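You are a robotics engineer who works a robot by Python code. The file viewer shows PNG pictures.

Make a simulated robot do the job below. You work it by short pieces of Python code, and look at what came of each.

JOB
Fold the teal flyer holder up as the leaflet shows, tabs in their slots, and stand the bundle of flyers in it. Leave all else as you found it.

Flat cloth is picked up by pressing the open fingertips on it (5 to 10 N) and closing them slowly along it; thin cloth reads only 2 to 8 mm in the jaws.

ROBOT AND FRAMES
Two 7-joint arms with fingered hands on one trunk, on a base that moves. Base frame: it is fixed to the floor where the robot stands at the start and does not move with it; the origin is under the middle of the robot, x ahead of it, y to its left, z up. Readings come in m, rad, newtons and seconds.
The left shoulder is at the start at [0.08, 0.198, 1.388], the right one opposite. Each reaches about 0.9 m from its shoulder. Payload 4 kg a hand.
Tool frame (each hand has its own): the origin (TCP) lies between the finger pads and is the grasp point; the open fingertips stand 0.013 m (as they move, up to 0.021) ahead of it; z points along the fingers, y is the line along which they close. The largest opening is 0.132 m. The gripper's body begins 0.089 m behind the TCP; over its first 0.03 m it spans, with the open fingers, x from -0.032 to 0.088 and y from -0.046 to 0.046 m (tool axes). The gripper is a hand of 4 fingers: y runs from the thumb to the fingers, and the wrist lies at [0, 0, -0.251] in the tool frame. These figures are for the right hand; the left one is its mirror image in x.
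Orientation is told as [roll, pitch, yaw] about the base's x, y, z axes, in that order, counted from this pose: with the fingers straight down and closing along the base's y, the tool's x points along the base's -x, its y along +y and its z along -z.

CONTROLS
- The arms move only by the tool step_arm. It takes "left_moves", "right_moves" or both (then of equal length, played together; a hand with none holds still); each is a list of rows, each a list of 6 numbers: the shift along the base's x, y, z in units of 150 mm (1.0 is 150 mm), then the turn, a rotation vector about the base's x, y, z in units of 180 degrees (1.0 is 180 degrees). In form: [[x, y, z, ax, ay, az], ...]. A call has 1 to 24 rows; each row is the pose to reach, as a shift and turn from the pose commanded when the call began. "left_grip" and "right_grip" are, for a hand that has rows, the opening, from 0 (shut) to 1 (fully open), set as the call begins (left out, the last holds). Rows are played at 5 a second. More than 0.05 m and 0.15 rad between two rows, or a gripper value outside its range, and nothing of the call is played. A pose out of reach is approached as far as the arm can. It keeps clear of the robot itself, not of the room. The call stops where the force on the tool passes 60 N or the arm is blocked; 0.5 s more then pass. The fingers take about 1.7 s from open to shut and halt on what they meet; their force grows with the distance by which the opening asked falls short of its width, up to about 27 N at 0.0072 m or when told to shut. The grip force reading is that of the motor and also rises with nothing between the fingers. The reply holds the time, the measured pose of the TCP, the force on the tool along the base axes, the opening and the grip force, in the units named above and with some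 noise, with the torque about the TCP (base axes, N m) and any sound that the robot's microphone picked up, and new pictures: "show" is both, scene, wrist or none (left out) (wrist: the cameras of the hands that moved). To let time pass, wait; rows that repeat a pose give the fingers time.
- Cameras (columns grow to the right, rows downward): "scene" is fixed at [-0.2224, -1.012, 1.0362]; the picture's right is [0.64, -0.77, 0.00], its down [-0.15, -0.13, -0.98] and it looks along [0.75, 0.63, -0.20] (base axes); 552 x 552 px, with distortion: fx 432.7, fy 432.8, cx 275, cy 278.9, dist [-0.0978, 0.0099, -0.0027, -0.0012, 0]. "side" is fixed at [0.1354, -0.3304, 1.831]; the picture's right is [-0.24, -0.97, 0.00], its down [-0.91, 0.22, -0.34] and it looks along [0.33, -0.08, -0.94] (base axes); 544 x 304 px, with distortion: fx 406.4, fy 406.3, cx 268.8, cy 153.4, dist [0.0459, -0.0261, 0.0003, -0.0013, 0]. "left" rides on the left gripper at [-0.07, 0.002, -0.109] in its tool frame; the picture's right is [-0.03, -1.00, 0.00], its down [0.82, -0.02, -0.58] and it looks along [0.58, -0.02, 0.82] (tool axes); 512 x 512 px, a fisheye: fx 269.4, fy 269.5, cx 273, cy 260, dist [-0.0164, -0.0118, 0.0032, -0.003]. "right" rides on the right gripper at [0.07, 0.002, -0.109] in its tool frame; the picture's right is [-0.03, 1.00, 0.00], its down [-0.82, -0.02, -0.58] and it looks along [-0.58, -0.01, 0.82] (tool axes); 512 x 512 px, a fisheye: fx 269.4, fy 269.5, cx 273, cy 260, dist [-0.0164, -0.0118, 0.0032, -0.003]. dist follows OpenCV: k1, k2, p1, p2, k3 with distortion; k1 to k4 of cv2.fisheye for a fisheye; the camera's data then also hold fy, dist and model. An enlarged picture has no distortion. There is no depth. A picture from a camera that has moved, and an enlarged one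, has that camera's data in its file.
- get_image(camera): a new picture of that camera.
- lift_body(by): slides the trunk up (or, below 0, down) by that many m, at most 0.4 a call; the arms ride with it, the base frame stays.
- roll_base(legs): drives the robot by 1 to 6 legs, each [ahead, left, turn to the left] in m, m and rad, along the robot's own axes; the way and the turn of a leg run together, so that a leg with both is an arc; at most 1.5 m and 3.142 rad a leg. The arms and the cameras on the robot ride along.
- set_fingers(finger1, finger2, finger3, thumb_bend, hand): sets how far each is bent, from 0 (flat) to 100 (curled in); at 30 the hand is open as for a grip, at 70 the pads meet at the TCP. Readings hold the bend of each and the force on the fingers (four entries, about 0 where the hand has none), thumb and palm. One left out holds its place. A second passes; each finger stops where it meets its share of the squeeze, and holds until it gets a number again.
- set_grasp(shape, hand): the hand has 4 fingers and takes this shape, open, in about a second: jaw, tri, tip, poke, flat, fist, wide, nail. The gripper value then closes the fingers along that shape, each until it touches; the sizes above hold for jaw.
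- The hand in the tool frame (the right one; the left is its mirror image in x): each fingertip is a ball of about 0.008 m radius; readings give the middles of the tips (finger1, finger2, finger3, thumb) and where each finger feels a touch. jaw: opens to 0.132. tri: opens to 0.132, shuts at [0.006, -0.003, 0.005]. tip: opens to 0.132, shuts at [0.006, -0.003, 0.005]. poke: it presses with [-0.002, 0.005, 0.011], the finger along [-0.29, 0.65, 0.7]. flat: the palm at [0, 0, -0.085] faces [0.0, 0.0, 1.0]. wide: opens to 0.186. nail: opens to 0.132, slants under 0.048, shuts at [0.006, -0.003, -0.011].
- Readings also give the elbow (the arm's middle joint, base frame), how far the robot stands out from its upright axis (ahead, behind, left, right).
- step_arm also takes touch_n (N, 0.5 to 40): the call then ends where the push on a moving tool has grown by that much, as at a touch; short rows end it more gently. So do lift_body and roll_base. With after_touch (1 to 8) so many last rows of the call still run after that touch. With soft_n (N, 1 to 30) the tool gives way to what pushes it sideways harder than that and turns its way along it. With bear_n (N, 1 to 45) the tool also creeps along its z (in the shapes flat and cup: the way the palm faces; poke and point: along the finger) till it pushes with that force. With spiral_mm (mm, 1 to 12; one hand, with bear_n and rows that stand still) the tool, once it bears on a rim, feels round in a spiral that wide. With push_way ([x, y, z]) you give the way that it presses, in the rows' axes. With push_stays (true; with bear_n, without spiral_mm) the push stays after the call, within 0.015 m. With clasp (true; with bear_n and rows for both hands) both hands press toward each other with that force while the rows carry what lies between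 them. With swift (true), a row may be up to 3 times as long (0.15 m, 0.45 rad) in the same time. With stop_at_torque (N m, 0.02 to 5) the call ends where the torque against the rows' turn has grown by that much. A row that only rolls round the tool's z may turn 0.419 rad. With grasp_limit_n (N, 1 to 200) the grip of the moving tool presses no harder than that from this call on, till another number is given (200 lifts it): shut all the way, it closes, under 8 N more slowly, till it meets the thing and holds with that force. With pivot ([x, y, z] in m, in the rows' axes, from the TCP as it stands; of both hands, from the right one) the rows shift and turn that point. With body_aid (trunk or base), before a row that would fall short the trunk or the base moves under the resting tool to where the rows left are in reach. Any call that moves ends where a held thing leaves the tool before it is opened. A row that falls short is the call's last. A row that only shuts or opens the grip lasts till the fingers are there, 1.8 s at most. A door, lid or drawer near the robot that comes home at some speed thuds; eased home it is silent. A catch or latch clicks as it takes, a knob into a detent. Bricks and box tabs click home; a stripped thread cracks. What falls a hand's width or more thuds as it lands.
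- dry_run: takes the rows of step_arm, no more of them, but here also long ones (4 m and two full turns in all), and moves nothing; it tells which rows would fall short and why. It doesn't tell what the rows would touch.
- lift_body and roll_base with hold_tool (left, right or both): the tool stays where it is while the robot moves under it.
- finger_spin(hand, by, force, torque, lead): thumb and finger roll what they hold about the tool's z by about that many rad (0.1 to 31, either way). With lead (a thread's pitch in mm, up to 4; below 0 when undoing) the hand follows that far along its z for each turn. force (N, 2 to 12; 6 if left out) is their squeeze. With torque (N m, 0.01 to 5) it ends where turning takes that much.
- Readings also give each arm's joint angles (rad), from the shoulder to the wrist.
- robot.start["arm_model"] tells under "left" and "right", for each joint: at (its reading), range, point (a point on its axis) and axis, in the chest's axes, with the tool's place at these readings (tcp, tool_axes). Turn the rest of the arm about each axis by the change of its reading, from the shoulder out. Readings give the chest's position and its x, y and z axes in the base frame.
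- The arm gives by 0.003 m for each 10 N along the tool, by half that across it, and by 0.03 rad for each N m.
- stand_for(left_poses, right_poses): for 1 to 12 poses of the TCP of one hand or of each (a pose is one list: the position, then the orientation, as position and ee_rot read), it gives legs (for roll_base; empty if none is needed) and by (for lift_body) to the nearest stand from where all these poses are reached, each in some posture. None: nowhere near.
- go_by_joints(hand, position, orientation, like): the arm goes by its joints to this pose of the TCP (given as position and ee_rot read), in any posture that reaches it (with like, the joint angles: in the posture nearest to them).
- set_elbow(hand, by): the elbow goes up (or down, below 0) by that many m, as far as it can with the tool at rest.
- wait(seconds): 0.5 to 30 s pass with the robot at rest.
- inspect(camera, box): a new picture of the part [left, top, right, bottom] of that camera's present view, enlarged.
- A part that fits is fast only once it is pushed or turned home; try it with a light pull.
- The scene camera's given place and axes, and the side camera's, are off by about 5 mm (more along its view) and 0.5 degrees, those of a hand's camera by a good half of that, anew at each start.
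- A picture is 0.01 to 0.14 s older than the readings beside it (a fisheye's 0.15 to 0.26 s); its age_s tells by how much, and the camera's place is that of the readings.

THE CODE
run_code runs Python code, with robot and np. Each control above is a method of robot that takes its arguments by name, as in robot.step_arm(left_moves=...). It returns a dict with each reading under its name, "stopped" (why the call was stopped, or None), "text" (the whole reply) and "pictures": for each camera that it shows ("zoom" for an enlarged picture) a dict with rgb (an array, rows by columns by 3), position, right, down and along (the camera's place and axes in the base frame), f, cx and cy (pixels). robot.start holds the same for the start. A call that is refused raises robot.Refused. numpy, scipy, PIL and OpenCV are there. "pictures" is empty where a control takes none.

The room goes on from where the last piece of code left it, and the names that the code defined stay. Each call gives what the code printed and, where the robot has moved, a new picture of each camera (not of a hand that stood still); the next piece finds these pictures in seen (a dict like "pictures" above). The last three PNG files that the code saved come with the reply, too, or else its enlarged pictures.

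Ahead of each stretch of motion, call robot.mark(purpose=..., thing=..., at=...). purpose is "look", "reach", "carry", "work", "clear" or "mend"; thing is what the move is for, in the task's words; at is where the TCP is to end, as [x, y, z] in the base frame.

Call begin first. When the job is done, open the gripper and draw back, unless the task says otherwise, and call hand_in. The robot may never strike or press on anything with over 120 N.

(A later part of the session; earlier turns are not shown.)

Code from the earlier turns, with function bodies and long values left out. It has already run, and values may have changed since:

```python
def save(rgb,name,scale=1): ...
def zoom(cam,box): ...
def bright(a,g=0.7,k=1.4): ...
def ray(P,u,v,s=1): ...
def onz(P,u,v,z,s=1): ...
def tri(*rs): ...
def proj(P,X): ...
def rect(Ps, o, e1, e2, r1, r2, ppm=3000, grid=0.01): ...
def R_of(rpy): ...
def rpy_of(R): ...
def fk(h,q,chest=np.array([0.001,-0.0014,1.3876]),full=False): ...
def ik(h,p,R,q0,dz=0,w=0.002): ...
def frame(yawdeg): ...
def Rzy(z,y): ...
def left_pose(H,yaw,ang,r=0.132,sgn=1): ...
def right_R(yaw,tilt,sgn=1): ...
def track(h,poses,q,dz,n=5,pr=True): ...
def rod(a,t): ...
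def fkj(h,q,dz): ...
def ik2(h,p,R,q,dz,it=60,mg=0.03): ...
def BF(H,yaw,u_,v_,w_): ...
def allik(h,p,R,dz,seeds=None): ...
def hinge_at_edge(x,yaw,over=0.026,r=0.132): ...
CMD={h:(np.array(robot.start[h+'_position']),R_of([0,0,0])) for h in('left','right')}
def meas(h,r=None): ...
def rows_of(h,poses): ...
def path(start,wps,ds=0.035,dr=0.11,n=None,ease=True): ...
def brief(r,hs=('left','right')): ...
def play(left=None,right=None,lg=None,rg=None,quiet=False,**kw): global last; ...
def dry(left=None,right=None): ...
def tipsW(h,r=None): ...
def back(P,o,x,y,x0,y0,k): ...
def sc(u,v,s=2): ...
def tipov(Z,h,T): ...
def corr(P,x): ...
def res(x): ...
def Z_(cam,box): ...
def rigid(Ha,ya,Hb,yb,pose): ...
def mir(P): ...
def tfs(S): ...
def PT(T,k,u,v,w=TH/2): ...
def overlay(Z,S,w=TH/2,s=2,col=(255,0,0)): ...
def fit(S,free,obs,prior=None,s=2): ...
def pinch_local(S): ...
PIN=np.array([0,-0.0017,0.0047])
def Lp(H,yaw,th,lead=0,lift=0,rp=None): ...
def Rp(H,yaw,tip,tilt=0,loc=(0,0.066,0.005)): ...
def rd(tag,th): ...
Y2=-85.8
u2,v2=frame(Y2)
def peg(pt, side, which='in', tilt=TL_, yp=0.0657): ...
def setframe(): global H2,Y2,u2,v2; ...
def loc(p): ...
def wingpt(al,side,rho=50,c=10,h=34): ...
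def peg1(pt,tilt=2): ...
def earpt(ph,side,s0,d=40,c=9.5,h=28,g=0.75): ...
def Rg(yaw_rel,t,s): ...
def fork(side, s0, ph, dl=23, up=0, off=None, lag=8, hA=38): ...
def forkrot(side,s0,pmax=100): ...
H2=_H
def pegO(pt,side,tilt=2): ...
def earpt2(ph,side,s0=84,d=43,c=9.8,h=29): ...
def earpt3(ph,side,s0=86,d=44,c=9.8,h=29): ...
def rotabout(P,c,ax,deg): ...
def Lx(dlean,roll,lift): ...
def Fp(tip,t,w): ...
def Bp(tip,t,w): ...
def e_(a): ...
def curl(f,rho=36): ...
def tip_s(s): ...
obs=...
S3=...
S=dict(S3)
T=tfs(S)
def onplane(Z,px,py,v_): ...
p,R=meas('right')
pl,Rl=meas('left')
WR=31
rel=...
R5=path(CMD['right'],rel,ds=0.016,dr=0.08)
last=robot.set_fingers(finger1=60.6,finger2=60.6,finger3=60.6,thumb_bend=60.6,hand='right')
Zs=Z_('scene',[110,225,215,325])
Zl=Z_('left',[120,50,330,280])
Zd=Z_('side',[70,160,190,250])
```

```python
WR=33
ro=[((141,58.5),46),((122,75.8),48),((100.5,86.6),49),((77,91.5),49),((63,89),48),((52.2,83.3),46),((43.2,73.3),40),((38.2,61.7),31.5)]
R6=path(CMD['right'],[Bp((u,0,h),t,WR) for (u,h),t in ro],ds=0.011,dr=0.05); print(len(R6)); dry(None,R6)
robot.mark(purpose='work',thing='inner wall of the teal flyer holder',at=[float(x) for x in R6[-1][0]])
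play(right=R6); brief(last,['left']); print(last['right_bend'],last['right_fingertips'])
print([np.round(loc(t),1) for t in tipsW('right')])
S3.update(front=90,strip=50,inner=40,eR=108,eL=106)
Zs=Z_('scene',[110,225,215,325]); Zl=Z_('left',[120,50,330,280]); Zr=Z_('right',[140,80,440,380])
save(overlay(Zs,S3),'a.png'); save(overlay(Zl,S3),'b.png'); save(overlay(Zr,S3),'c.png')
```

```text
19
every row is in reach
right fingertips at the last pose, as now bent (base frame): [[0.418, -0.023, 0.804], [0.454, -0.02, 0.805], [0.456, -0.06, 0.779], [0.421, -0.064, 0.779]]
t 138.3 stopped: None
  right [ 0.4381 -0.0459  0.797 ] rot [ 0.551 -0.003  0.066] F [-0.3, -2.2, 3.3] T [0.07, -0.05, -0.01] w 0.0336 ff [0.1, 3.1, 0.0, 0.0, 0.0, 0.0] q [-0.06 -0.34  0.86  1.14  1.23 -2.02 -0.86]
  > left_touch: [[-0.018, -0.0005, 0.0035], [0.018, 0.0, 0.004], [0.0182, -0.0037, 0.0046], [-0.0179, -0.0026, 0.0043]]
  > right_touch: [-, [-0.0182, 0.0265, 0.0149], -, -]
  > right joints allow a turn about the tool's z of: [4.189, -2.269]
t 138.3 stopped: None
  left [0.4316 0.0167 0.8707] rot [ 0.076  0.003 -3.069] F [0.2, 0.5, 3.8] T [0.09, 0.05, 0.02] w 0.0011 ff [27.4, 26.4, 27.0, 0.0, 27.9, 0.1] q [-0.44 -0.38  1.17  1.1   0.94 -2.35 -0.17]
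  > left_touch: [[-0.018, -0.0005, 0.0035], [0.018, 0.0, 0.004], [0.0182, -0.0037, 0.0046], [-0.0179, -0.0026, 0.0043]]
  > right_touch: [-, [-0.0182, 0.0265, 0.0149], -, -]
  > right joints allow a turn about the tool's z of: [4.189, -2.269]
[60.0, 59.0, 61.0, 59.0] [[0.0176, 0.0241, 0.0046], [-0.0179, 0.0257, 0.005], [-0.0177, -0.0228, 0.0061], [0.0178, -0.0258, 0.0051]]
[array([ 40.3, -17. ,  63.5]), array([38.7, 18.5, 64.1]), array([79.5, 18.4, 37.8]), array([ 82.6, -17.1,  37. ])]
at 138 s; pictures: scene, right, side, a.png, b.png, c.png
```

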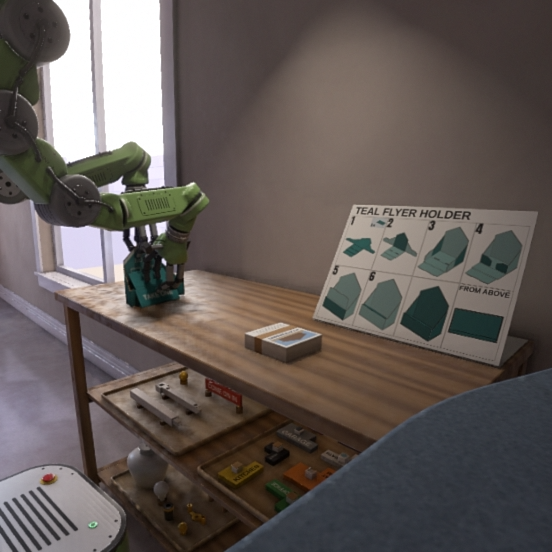

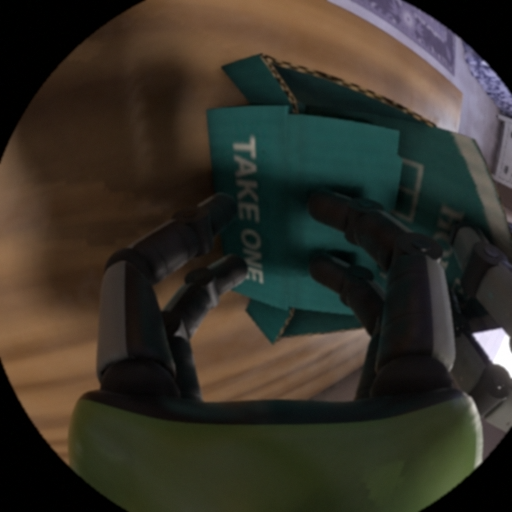

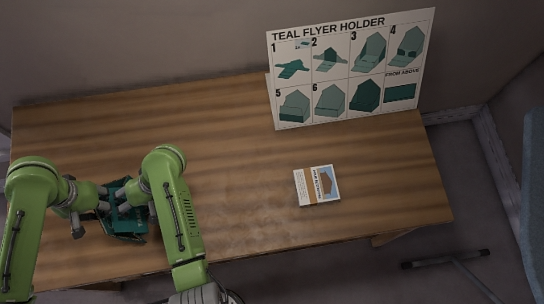

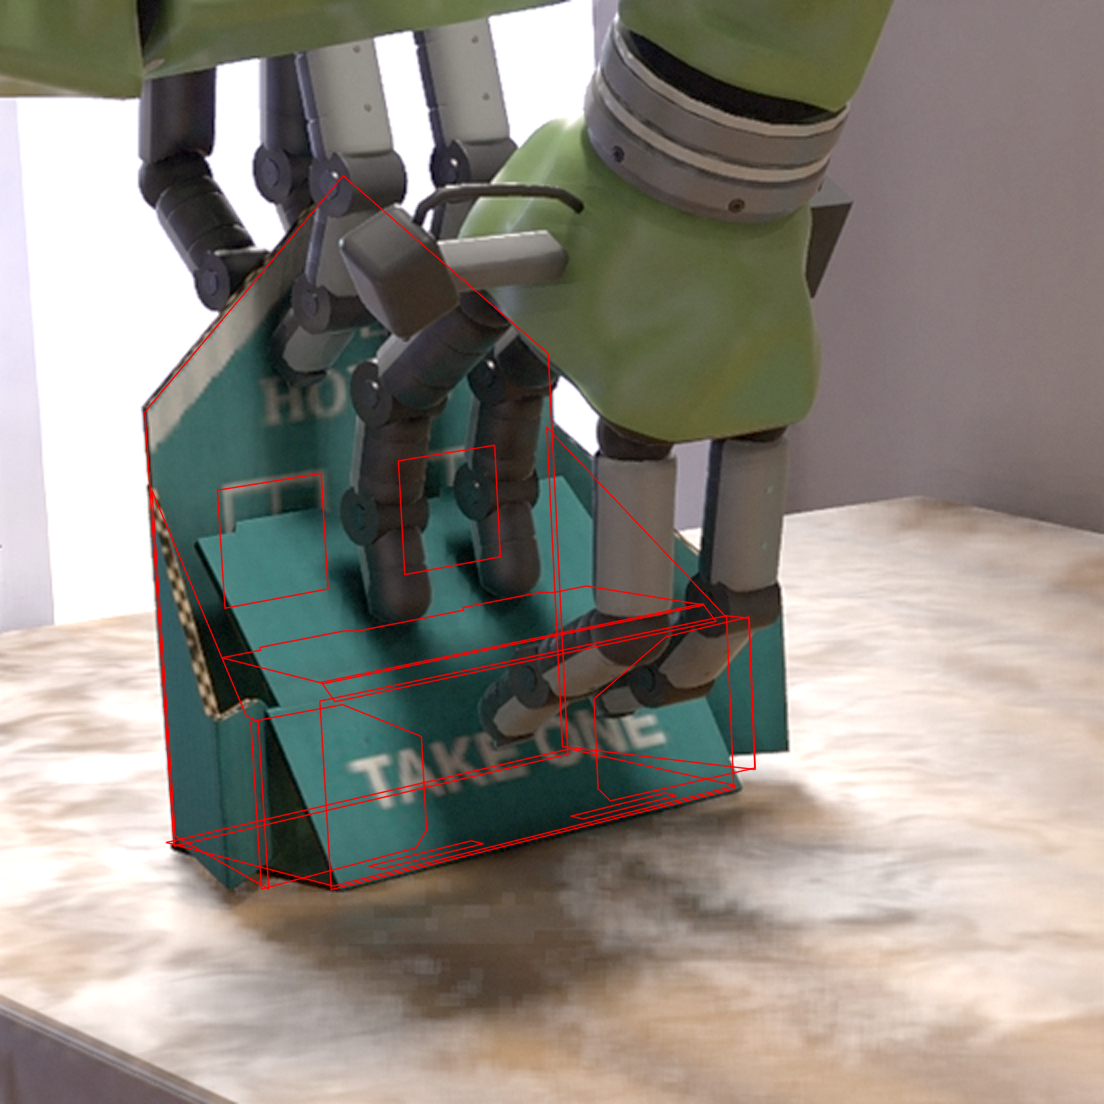

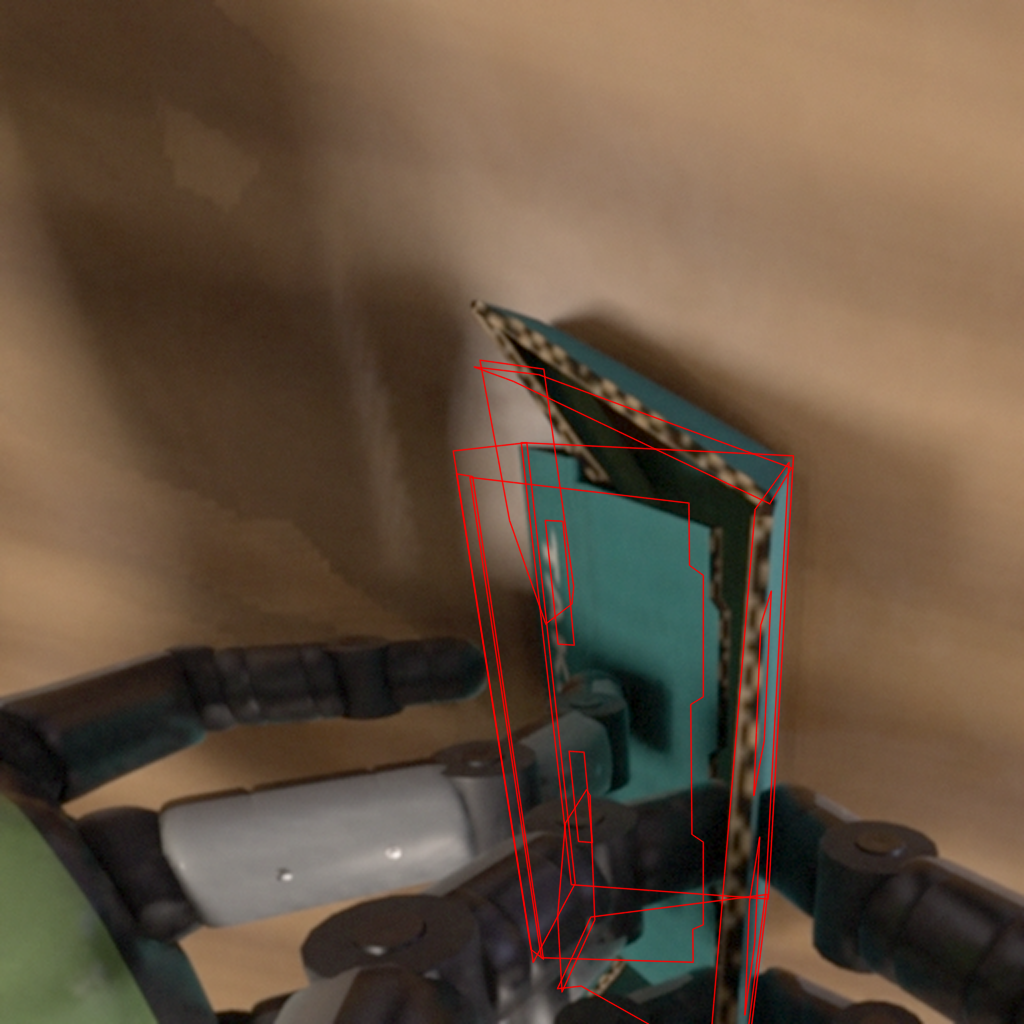

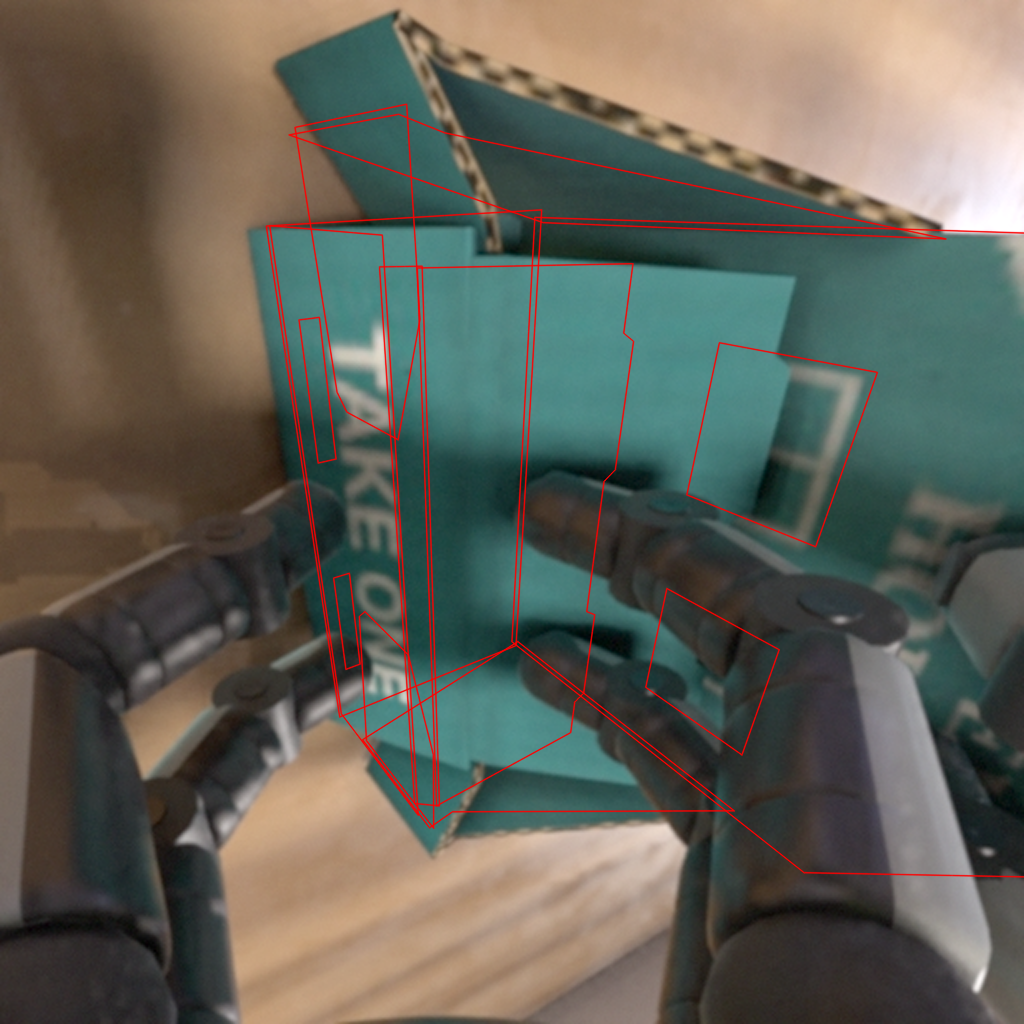

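```python
Zd=Z_('side',[70,160,190,250])
S4=dict(S3); S4.update(front=120,strip=8,inner=8,sL=62,sR=62,eL=150,eR=150)
obs=[(Zs,'base',(0,-65.3,0),(171,848)),(Zs,'back',(-114,-63.8,0),(145,409)),(Zs,'back',(-114,63.8),(548,355)),(Zs,'front',(118.4,-65.3,-1.1),(268,708)),(Zs,'front',(70,-65.3,0),(338,888)),(Zs,'front',(70,65.3,-1.1),(741,789)),
(Zs,'inner',(170.6,-58.4,-1.1),(198,539)),(Zs,'inner',(170.6,58.4,-1.1),(563,477)),(Zs,'sR',(-45,-129,-1.1),(217,721)),(Zs,'sR',(-2.3,-129,-1.1),(229,890)),(Zs,'sL',(-2.3,129,-1.1),(789,750)),
(Zl,'sR',(-45,-129,-1.1),(473,303)),(Zl,'front',(118.4,-65.3,-1.1),(577,458)),(Zl,'inner',(170.6,-58.4,-1.1),(710,528)),(Zl,'back',(-114,-63.8,0),(766,503)),(Zl,'eR',(-44.7,-143,0),(545,405)),
(Zr,'inner',(170.6,-58.4,-1.1),(795,277)),(Zr,'front',(118.4,-65.3,-1.1),(471,226)),(Zr,'front',(70,-65.3,-1.1),(250,229))]
obs=[o for o in obs if o[1]!='eR']
S4=fit(S4,['x','y','yaw','back','sL','sR','front','strip','inner'],obs,prior={'strip':(8,10),'inner':(8,10)})
T=tfs(S4)
for e in (135,140,145,150,155):
    S4['eR']=e; T=tfs(S4); print(e,np.round((proj(Zl,np.array([PT(T,'eR',-44,-157,0)]))+.5)*2-.5))
save(overlay(Zs,S4),'a.png'); save(overlay(Zl,S4),'b.png'); save(overlay(Zd,S4),'c.png')
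```

```text
{'x': 0.4338, 'y': 0.0157, 'yaw': -86.1, 'back': 89.0, 'sL': 63.1, 'sR': 67.5, 'front': 122.9, 'strip': 4.1, 'inner': 4.7} res mm [ 0.1 -0.3 -0.7  0.5 -0.3 -0.6 -0.2  1.9  0.5  0.6  0.5 -0.4 -0.   0.7  0.1  0.4  0.   0.4  0.2  0.4  0.2  0.3  0.5 -0.  -1.5 -0.2 -0.6 -0.7 -0.2  1.3  1.5
 -0.2  1.4  0.4  0.5  0.2 -0.4 -0.3]
135 [[547. 470.]]
140 [[557. 465.]]
145 [[566. 459.]]
150 [[575. 451.]]
155 [[583. 443.]]
at 138 s; pictures: a.png, b.png, c.png
```

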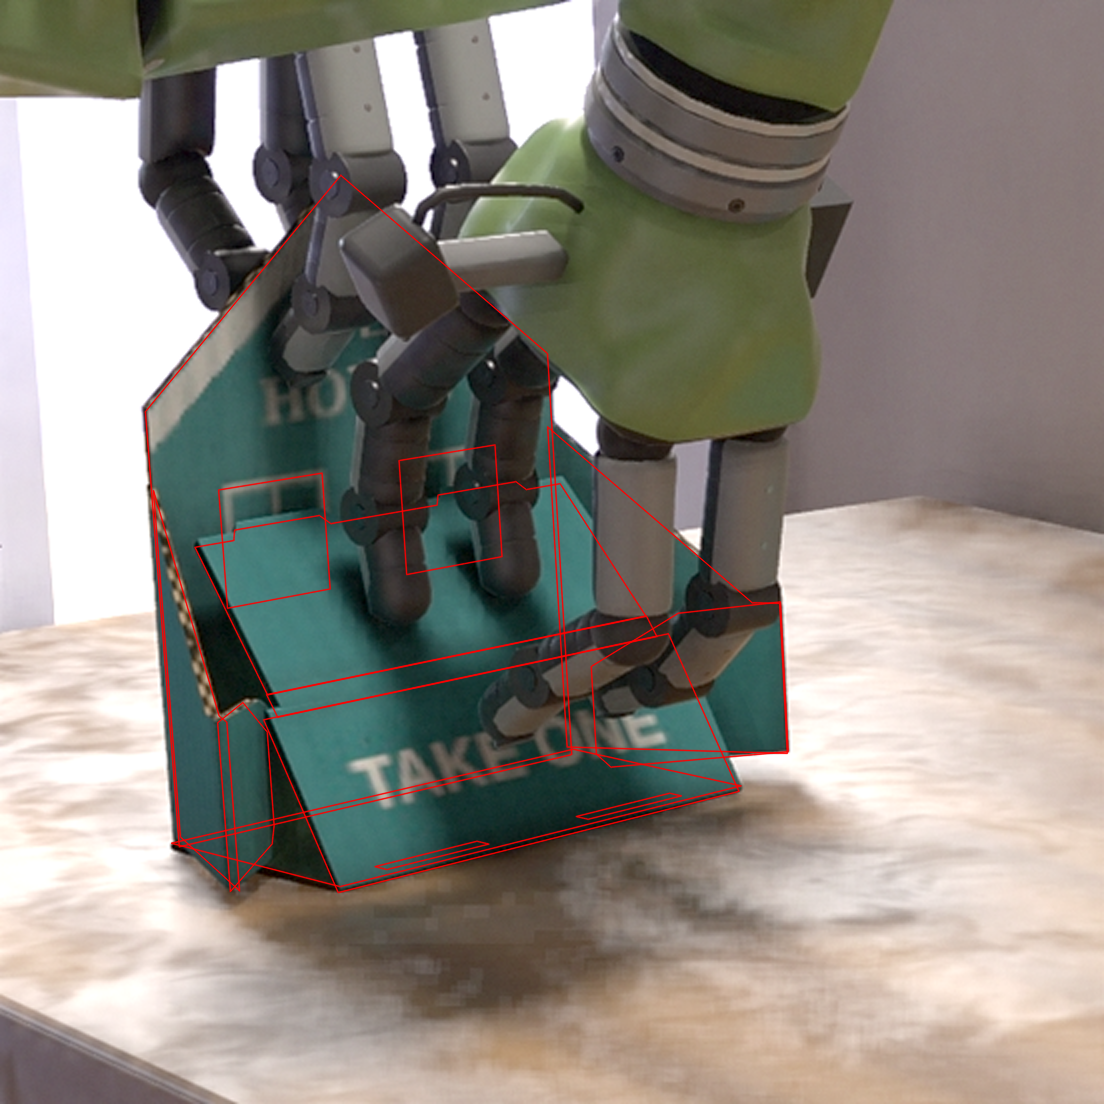

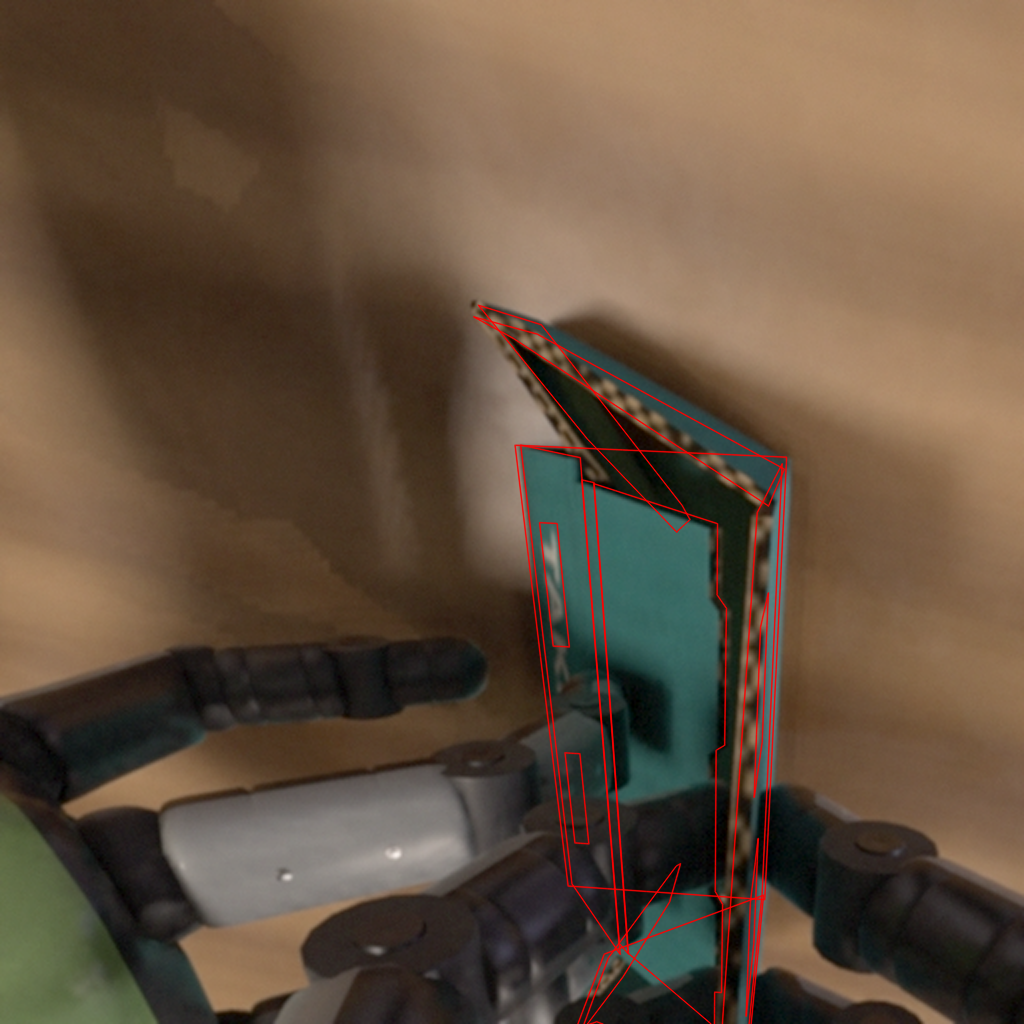

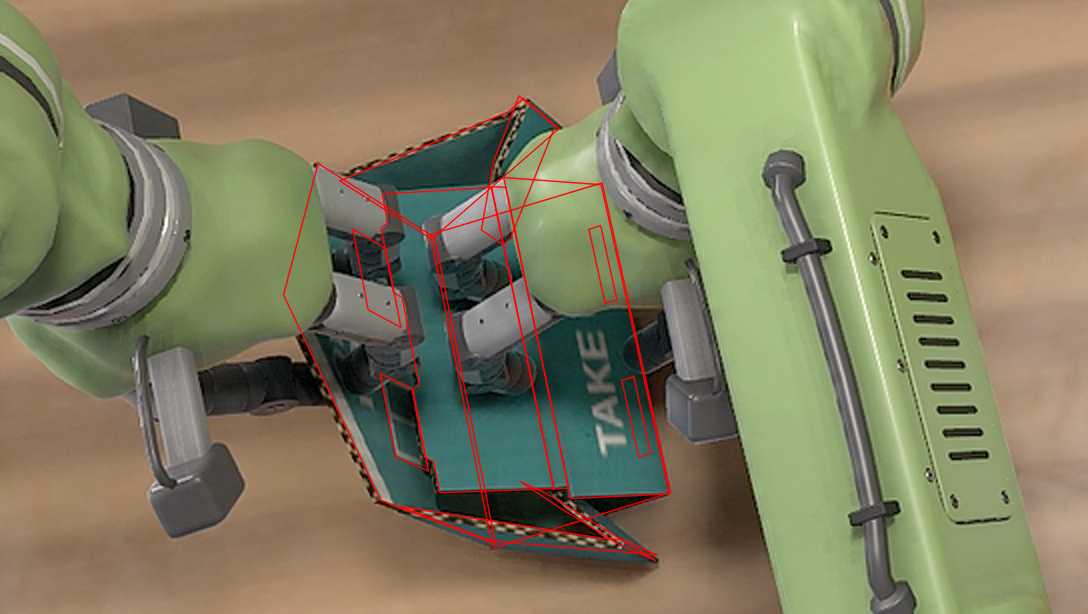

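```python
rb=[((45,74),38),((53.5,83.3),42),((64,89),44),((77,91.5),44),((98,87),42)]
R7=path(CMD['right'],[Bp((u,0,h),t,WR) for (u,h),t in rb],ds=0.013,dr=0.06); print(len(R7))
robot.mark(purpose='mend',thing='front wall of the teal flyer holder',at=[float(x) for x in R7[-1][0]])
play(right=R7); brief(last,['left'])
print([np.round(loc(t),1) for t in tipsW('right')])
S4.update(front=76,strip=1,inner=3,eR=112,eL=115)
Zs=Z_('scene',[110,225,215,325]); Zl=Z_('left',[120,50,330,280]); Zd=Z_('side',[70,160,190,250])
save(overlay(Zs,S4),'a.png'); save(overlay(Zl,S4),'b.png'); save(overlay(Zd,S4),'c.png')
```

```text
8
t 140.5 stopped: None
  right [ 0.4408 -0.1018  0.8178] rot [0.734 0.001 0.063] F [-0.1, 1.0, -0.5] T [0.02, 0.0, 0.0] w 0.0328 ff [0.0, 0.4, 0.0, 0.0, 0.1, 0.0] q [ 0.19 -0.31  0.9   1.04  1.52 -2.22 -0.94]
  > left_touch: [[-0.0178, -0.0001, 0.0032], [0.0179, 0.0003, 0.0035], [0.018, -0.003, 0.0049], [-0.0186, -0.0033, 0.0044]]
  > right_touch: [-, [-0.0204, 0.0391, 0.0009], -, -]
  > right joints allow a turn about the tool's z of: [4.363, -2.269]
t 140.5 stopped: None
  left [0.4317 0.0166 0.8708] rot [ 0.076  0.003 -3.069] F [0.2, 1.1, 4.2] T [0.03, 0.06, -0.01] w 0.0011 ff [27.5, 26.5, 27.0, 0.1, 27.9, 0.0] q [-0.44 -0.38  1.17  1.1   0.94 -2.35 -0.17]
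  > left_touch: [[-0.0178, -0.0001, 0.0032], [0.0179, 0.0003, 0.0035], [0.018, -0.003, 0.0049], [-0.0186, -0.0033, 0.0044]]
  > right_touch: [-, [-0.0204, 0.0391, 0.0009], -, -]
  > right joints allow a turn about the tool's z of: [4.363, -2.269]
[array([ 98.7, -18.7,  87.8]), array([97.3, 17.7, 87.4]), array([132.1,  17.4,  55.9]), array([134.9, -18.1,  54.6])]
at 140 s; pictures: scene, right, side, a.png, b.png, c.png
```

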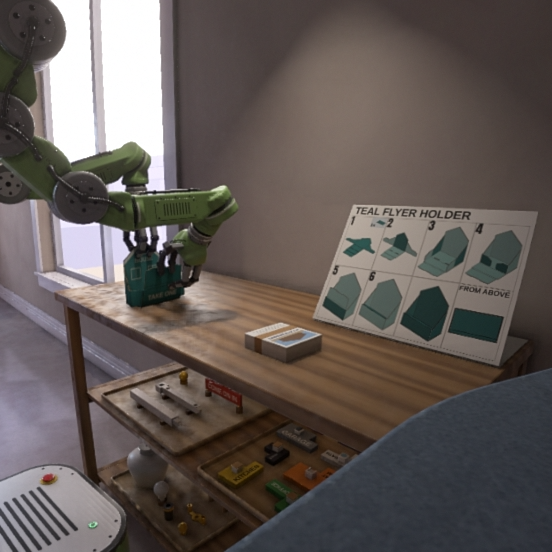

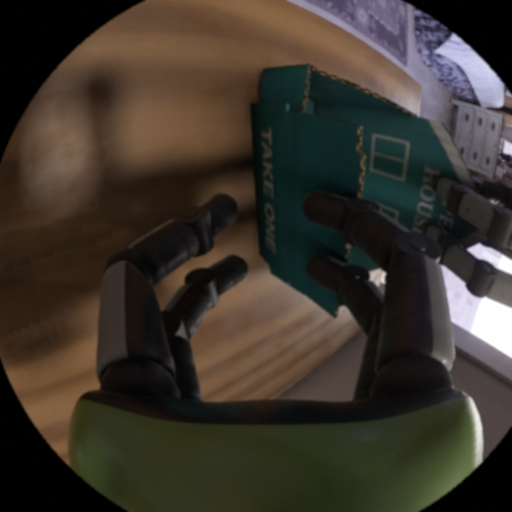

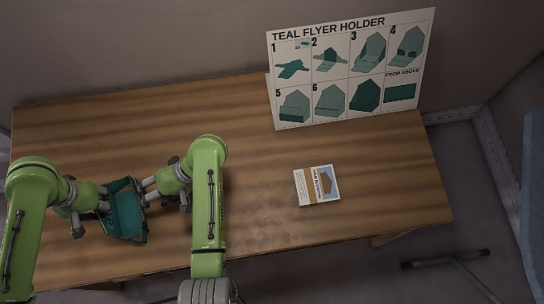

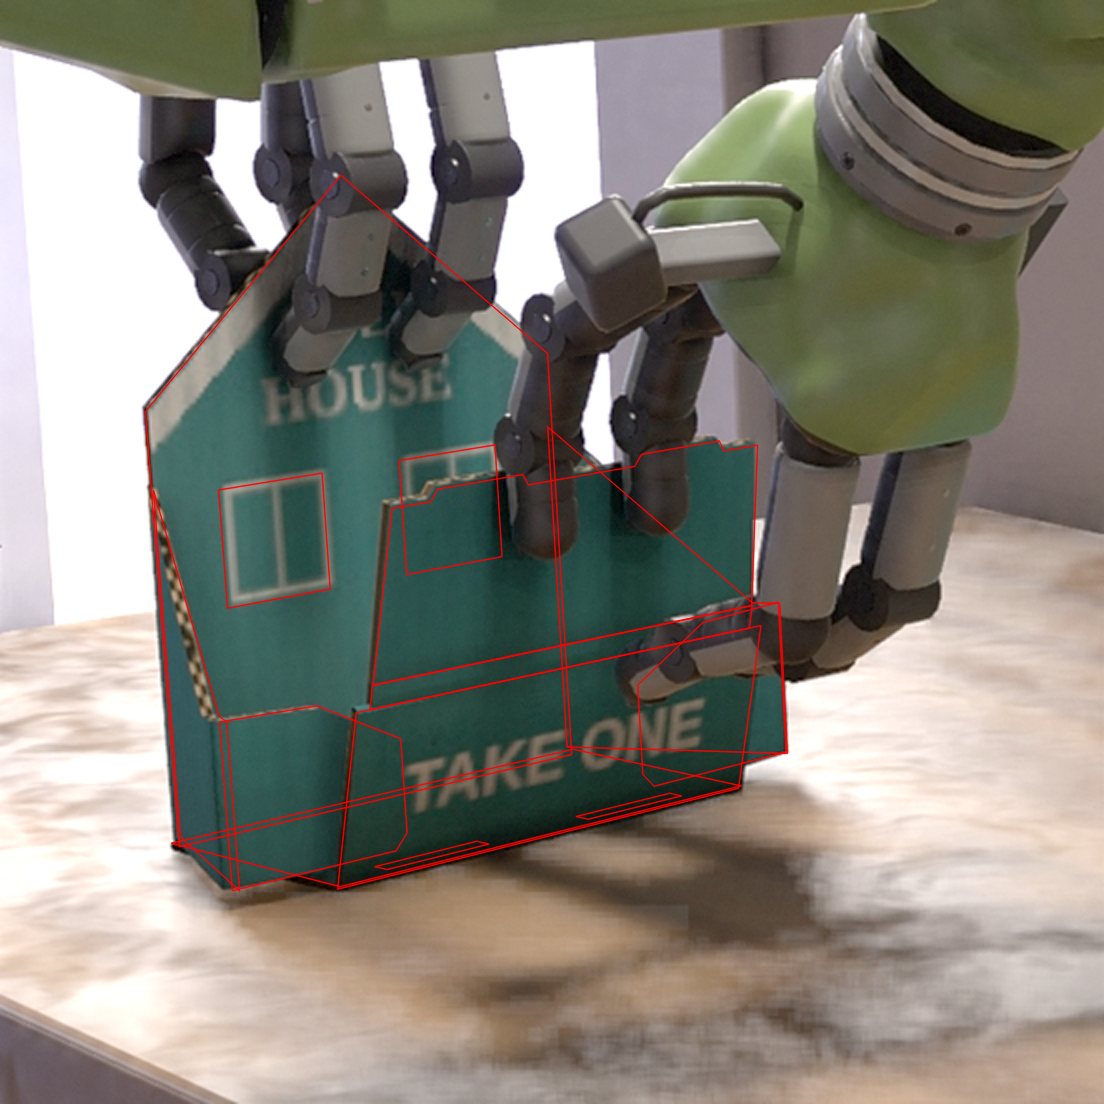

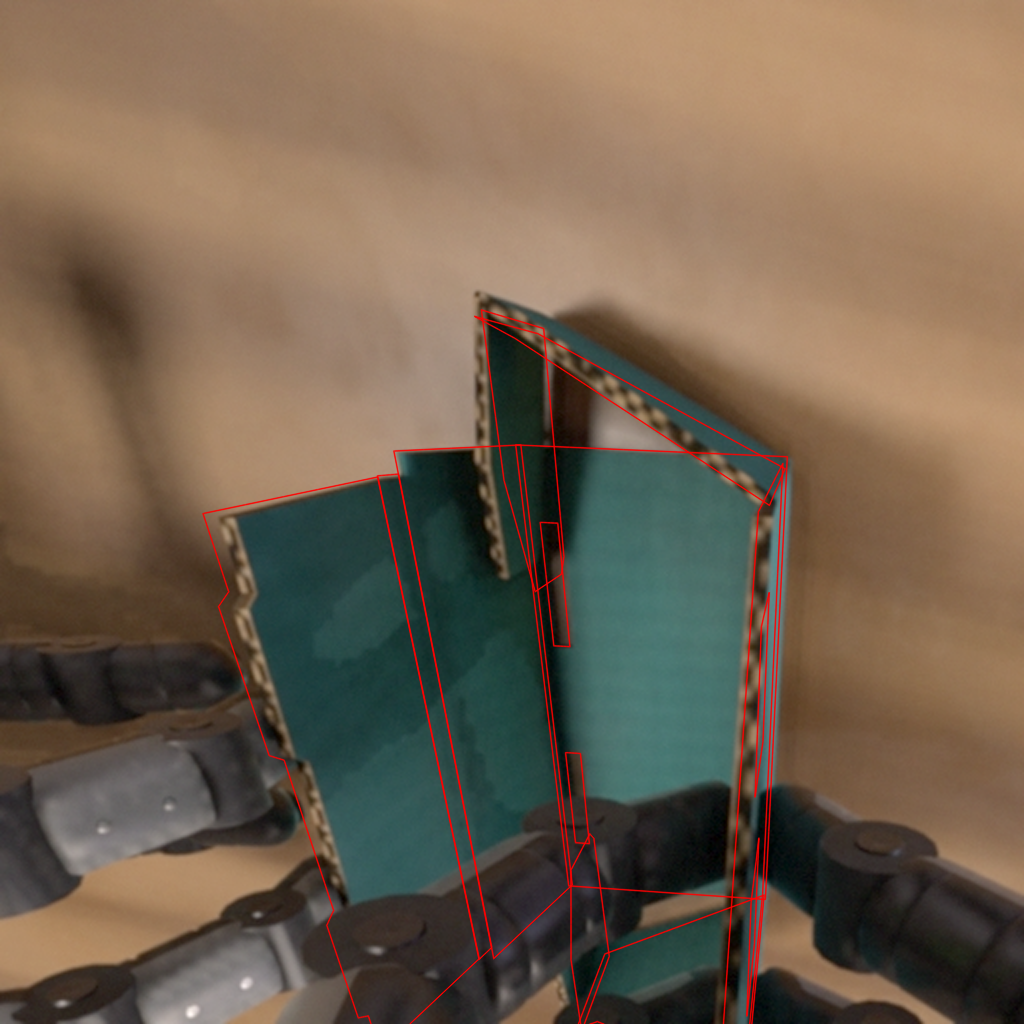

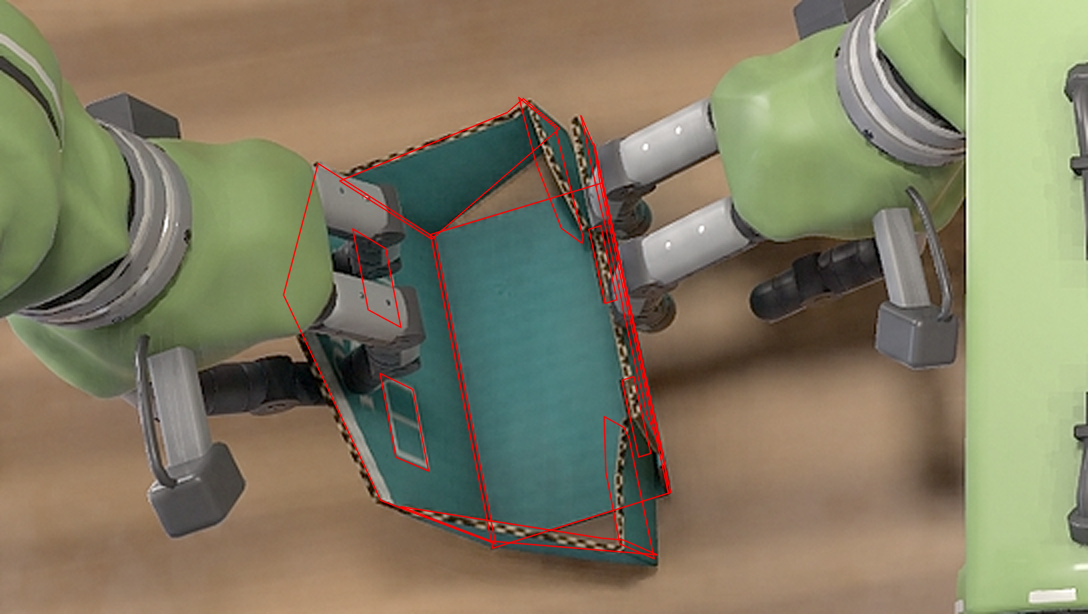

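```python
S.update(x=0.4337,y=0.0162,yaw=-86.1,back=89.5,sL=63,sR=66,eL=107,eR=107,front=62,strip=1,inner=3); setframe()
print('pinch',np.round(loc(meas('left')[0]+meas('left')[1]@PIN),1))
def wp2(al,side,rho=50,c=9.1,h=34):
    a=np.radians(al); return (rho*np.sin(a)-c*np.cos(a),side*(63.8+rho*np.cos(a)+c*np.sin(a)),h)
def TC(u,v,h,t): return Rp(H2,Y2,(u,v,h),t,(0,0,0))
A1=path(CMD['right'],[TC(146,-12,68,38),TC(156,-55,64,31),TC(150,-105,58,22)],ds=0.028,dr=0.1)
A2=path(A1[-1],[TC(135,-124,46,13),peg((44,-106,34),-1,tilt=6)],ds=0.012,dr=0.08)
A3=path(A2[-1],[peg(wp2(a,-1),-1,tilt=6) for a in (66,80,95,110,125,137,145)],ds=0.010)
print(len(A1),len(A2),len(A3)); dry(None,A1+A2); dry(None,A3)
robot.mark(purpose='mend',thing='near side wall of the teal flyer holder',at=[float(x) for x in A3[-1][0]])
play(right=A1,quiet=True)
if not last['stopped']: play(right=A2,rg=0.88,quiet=True)
print([np.round(loc(t),1) for t in tipsW('right')],last['right_finger forces'],last['stopped'])
if not last['stopped'] and max(last['right_finger forces'])<1: play(right=A3)
print([np.round(loc(t),1) for t in tipsW('right')]); brief(last,['left'])
S5=dict(S); S5.update(sR=145,eR=78)
Zs=Z_('scene',[110,225,215,325]); Zl=Z_('left',[120,50,330,280]); Zr=Z_('right',[250,100,500,350])
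save(overlay(Zs,S5),'a.png'); save(overlay(Zl,S5),'b.png'); save(overlay(Zr,S5),'c.png')
```

```text
pinch [ -1.9  -2.  123.9]
6 6 11
every row is in reach
right fingertips at the last pose, as now bent (base frame): [[0.298, -0.08, 0.772], [0.334, -0.076, 0.772], [0.337, -0.123, 0.767], [0.301, -0.128, 0.767]]
every row is in reach
right fingertips at the last pose, as now bent (base frame): [[0.375, -0.067, 0.772], [0.411, -0.063, 0.772], [0.414, -0.11, 0.767], [0.378, -0.114, 0.767]]
[array([131.8, -98.8,  67.9]), array([132.4, -63.1,  67.6]), array([173.1, -63.7,  45.7]), array([176.2, -99.2,  45.2])] [0.1, 1.4, 0.1, 0.0, 0.1, 0.0] stopped in row 6 (right hand): the arm was blocked (arm near the robot's body); the commanded pose is now the measured one
[array([131.8, -98.8,  67.9]), array([132.4, -63.1,  67.6]), array([173.1, -63.7,  45.7]), array([176.2, -99.2,  45.2])]
t 142.2 stopped: stopped in row 6 (right hand): the arm was blocked (arm near the robot's body); the commanded pose is now the measured one
  left [0.4326 0.0176 0.8705] rot [ 0.079  0.004 -3.065] F [1.9, 0.4, 1.1] T [-0.01, 0.01, 0.15] w 0.0011 ff [27.7, 24.9, 28.0, 0.1, 24.9, 0.0] q [-0.43 -0.38  1.17  1.1   0.95 -2.35 -0.16]
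  > left_touch: [[-0.0186, 0.0, 0.0042], [0.0183, -0.0001, 0.0041], [0.018, -0.0029, 0.0045], [-0.0176, -0.0024, 0.004]]
  > right_touch: [-, [-0.0264, 0.0392, -0.0094], -, -]
  > right joints allow a turn about the tool's z of: [0.349, -2.269]
  > stops so far: 1
  > stopped in row 6 (right hand): the arm was blocked (arm near the robot's body); the commanded pose is now the measured one
at 142 s; pictures: scene, right, side, a.png, b.png, c.png
```

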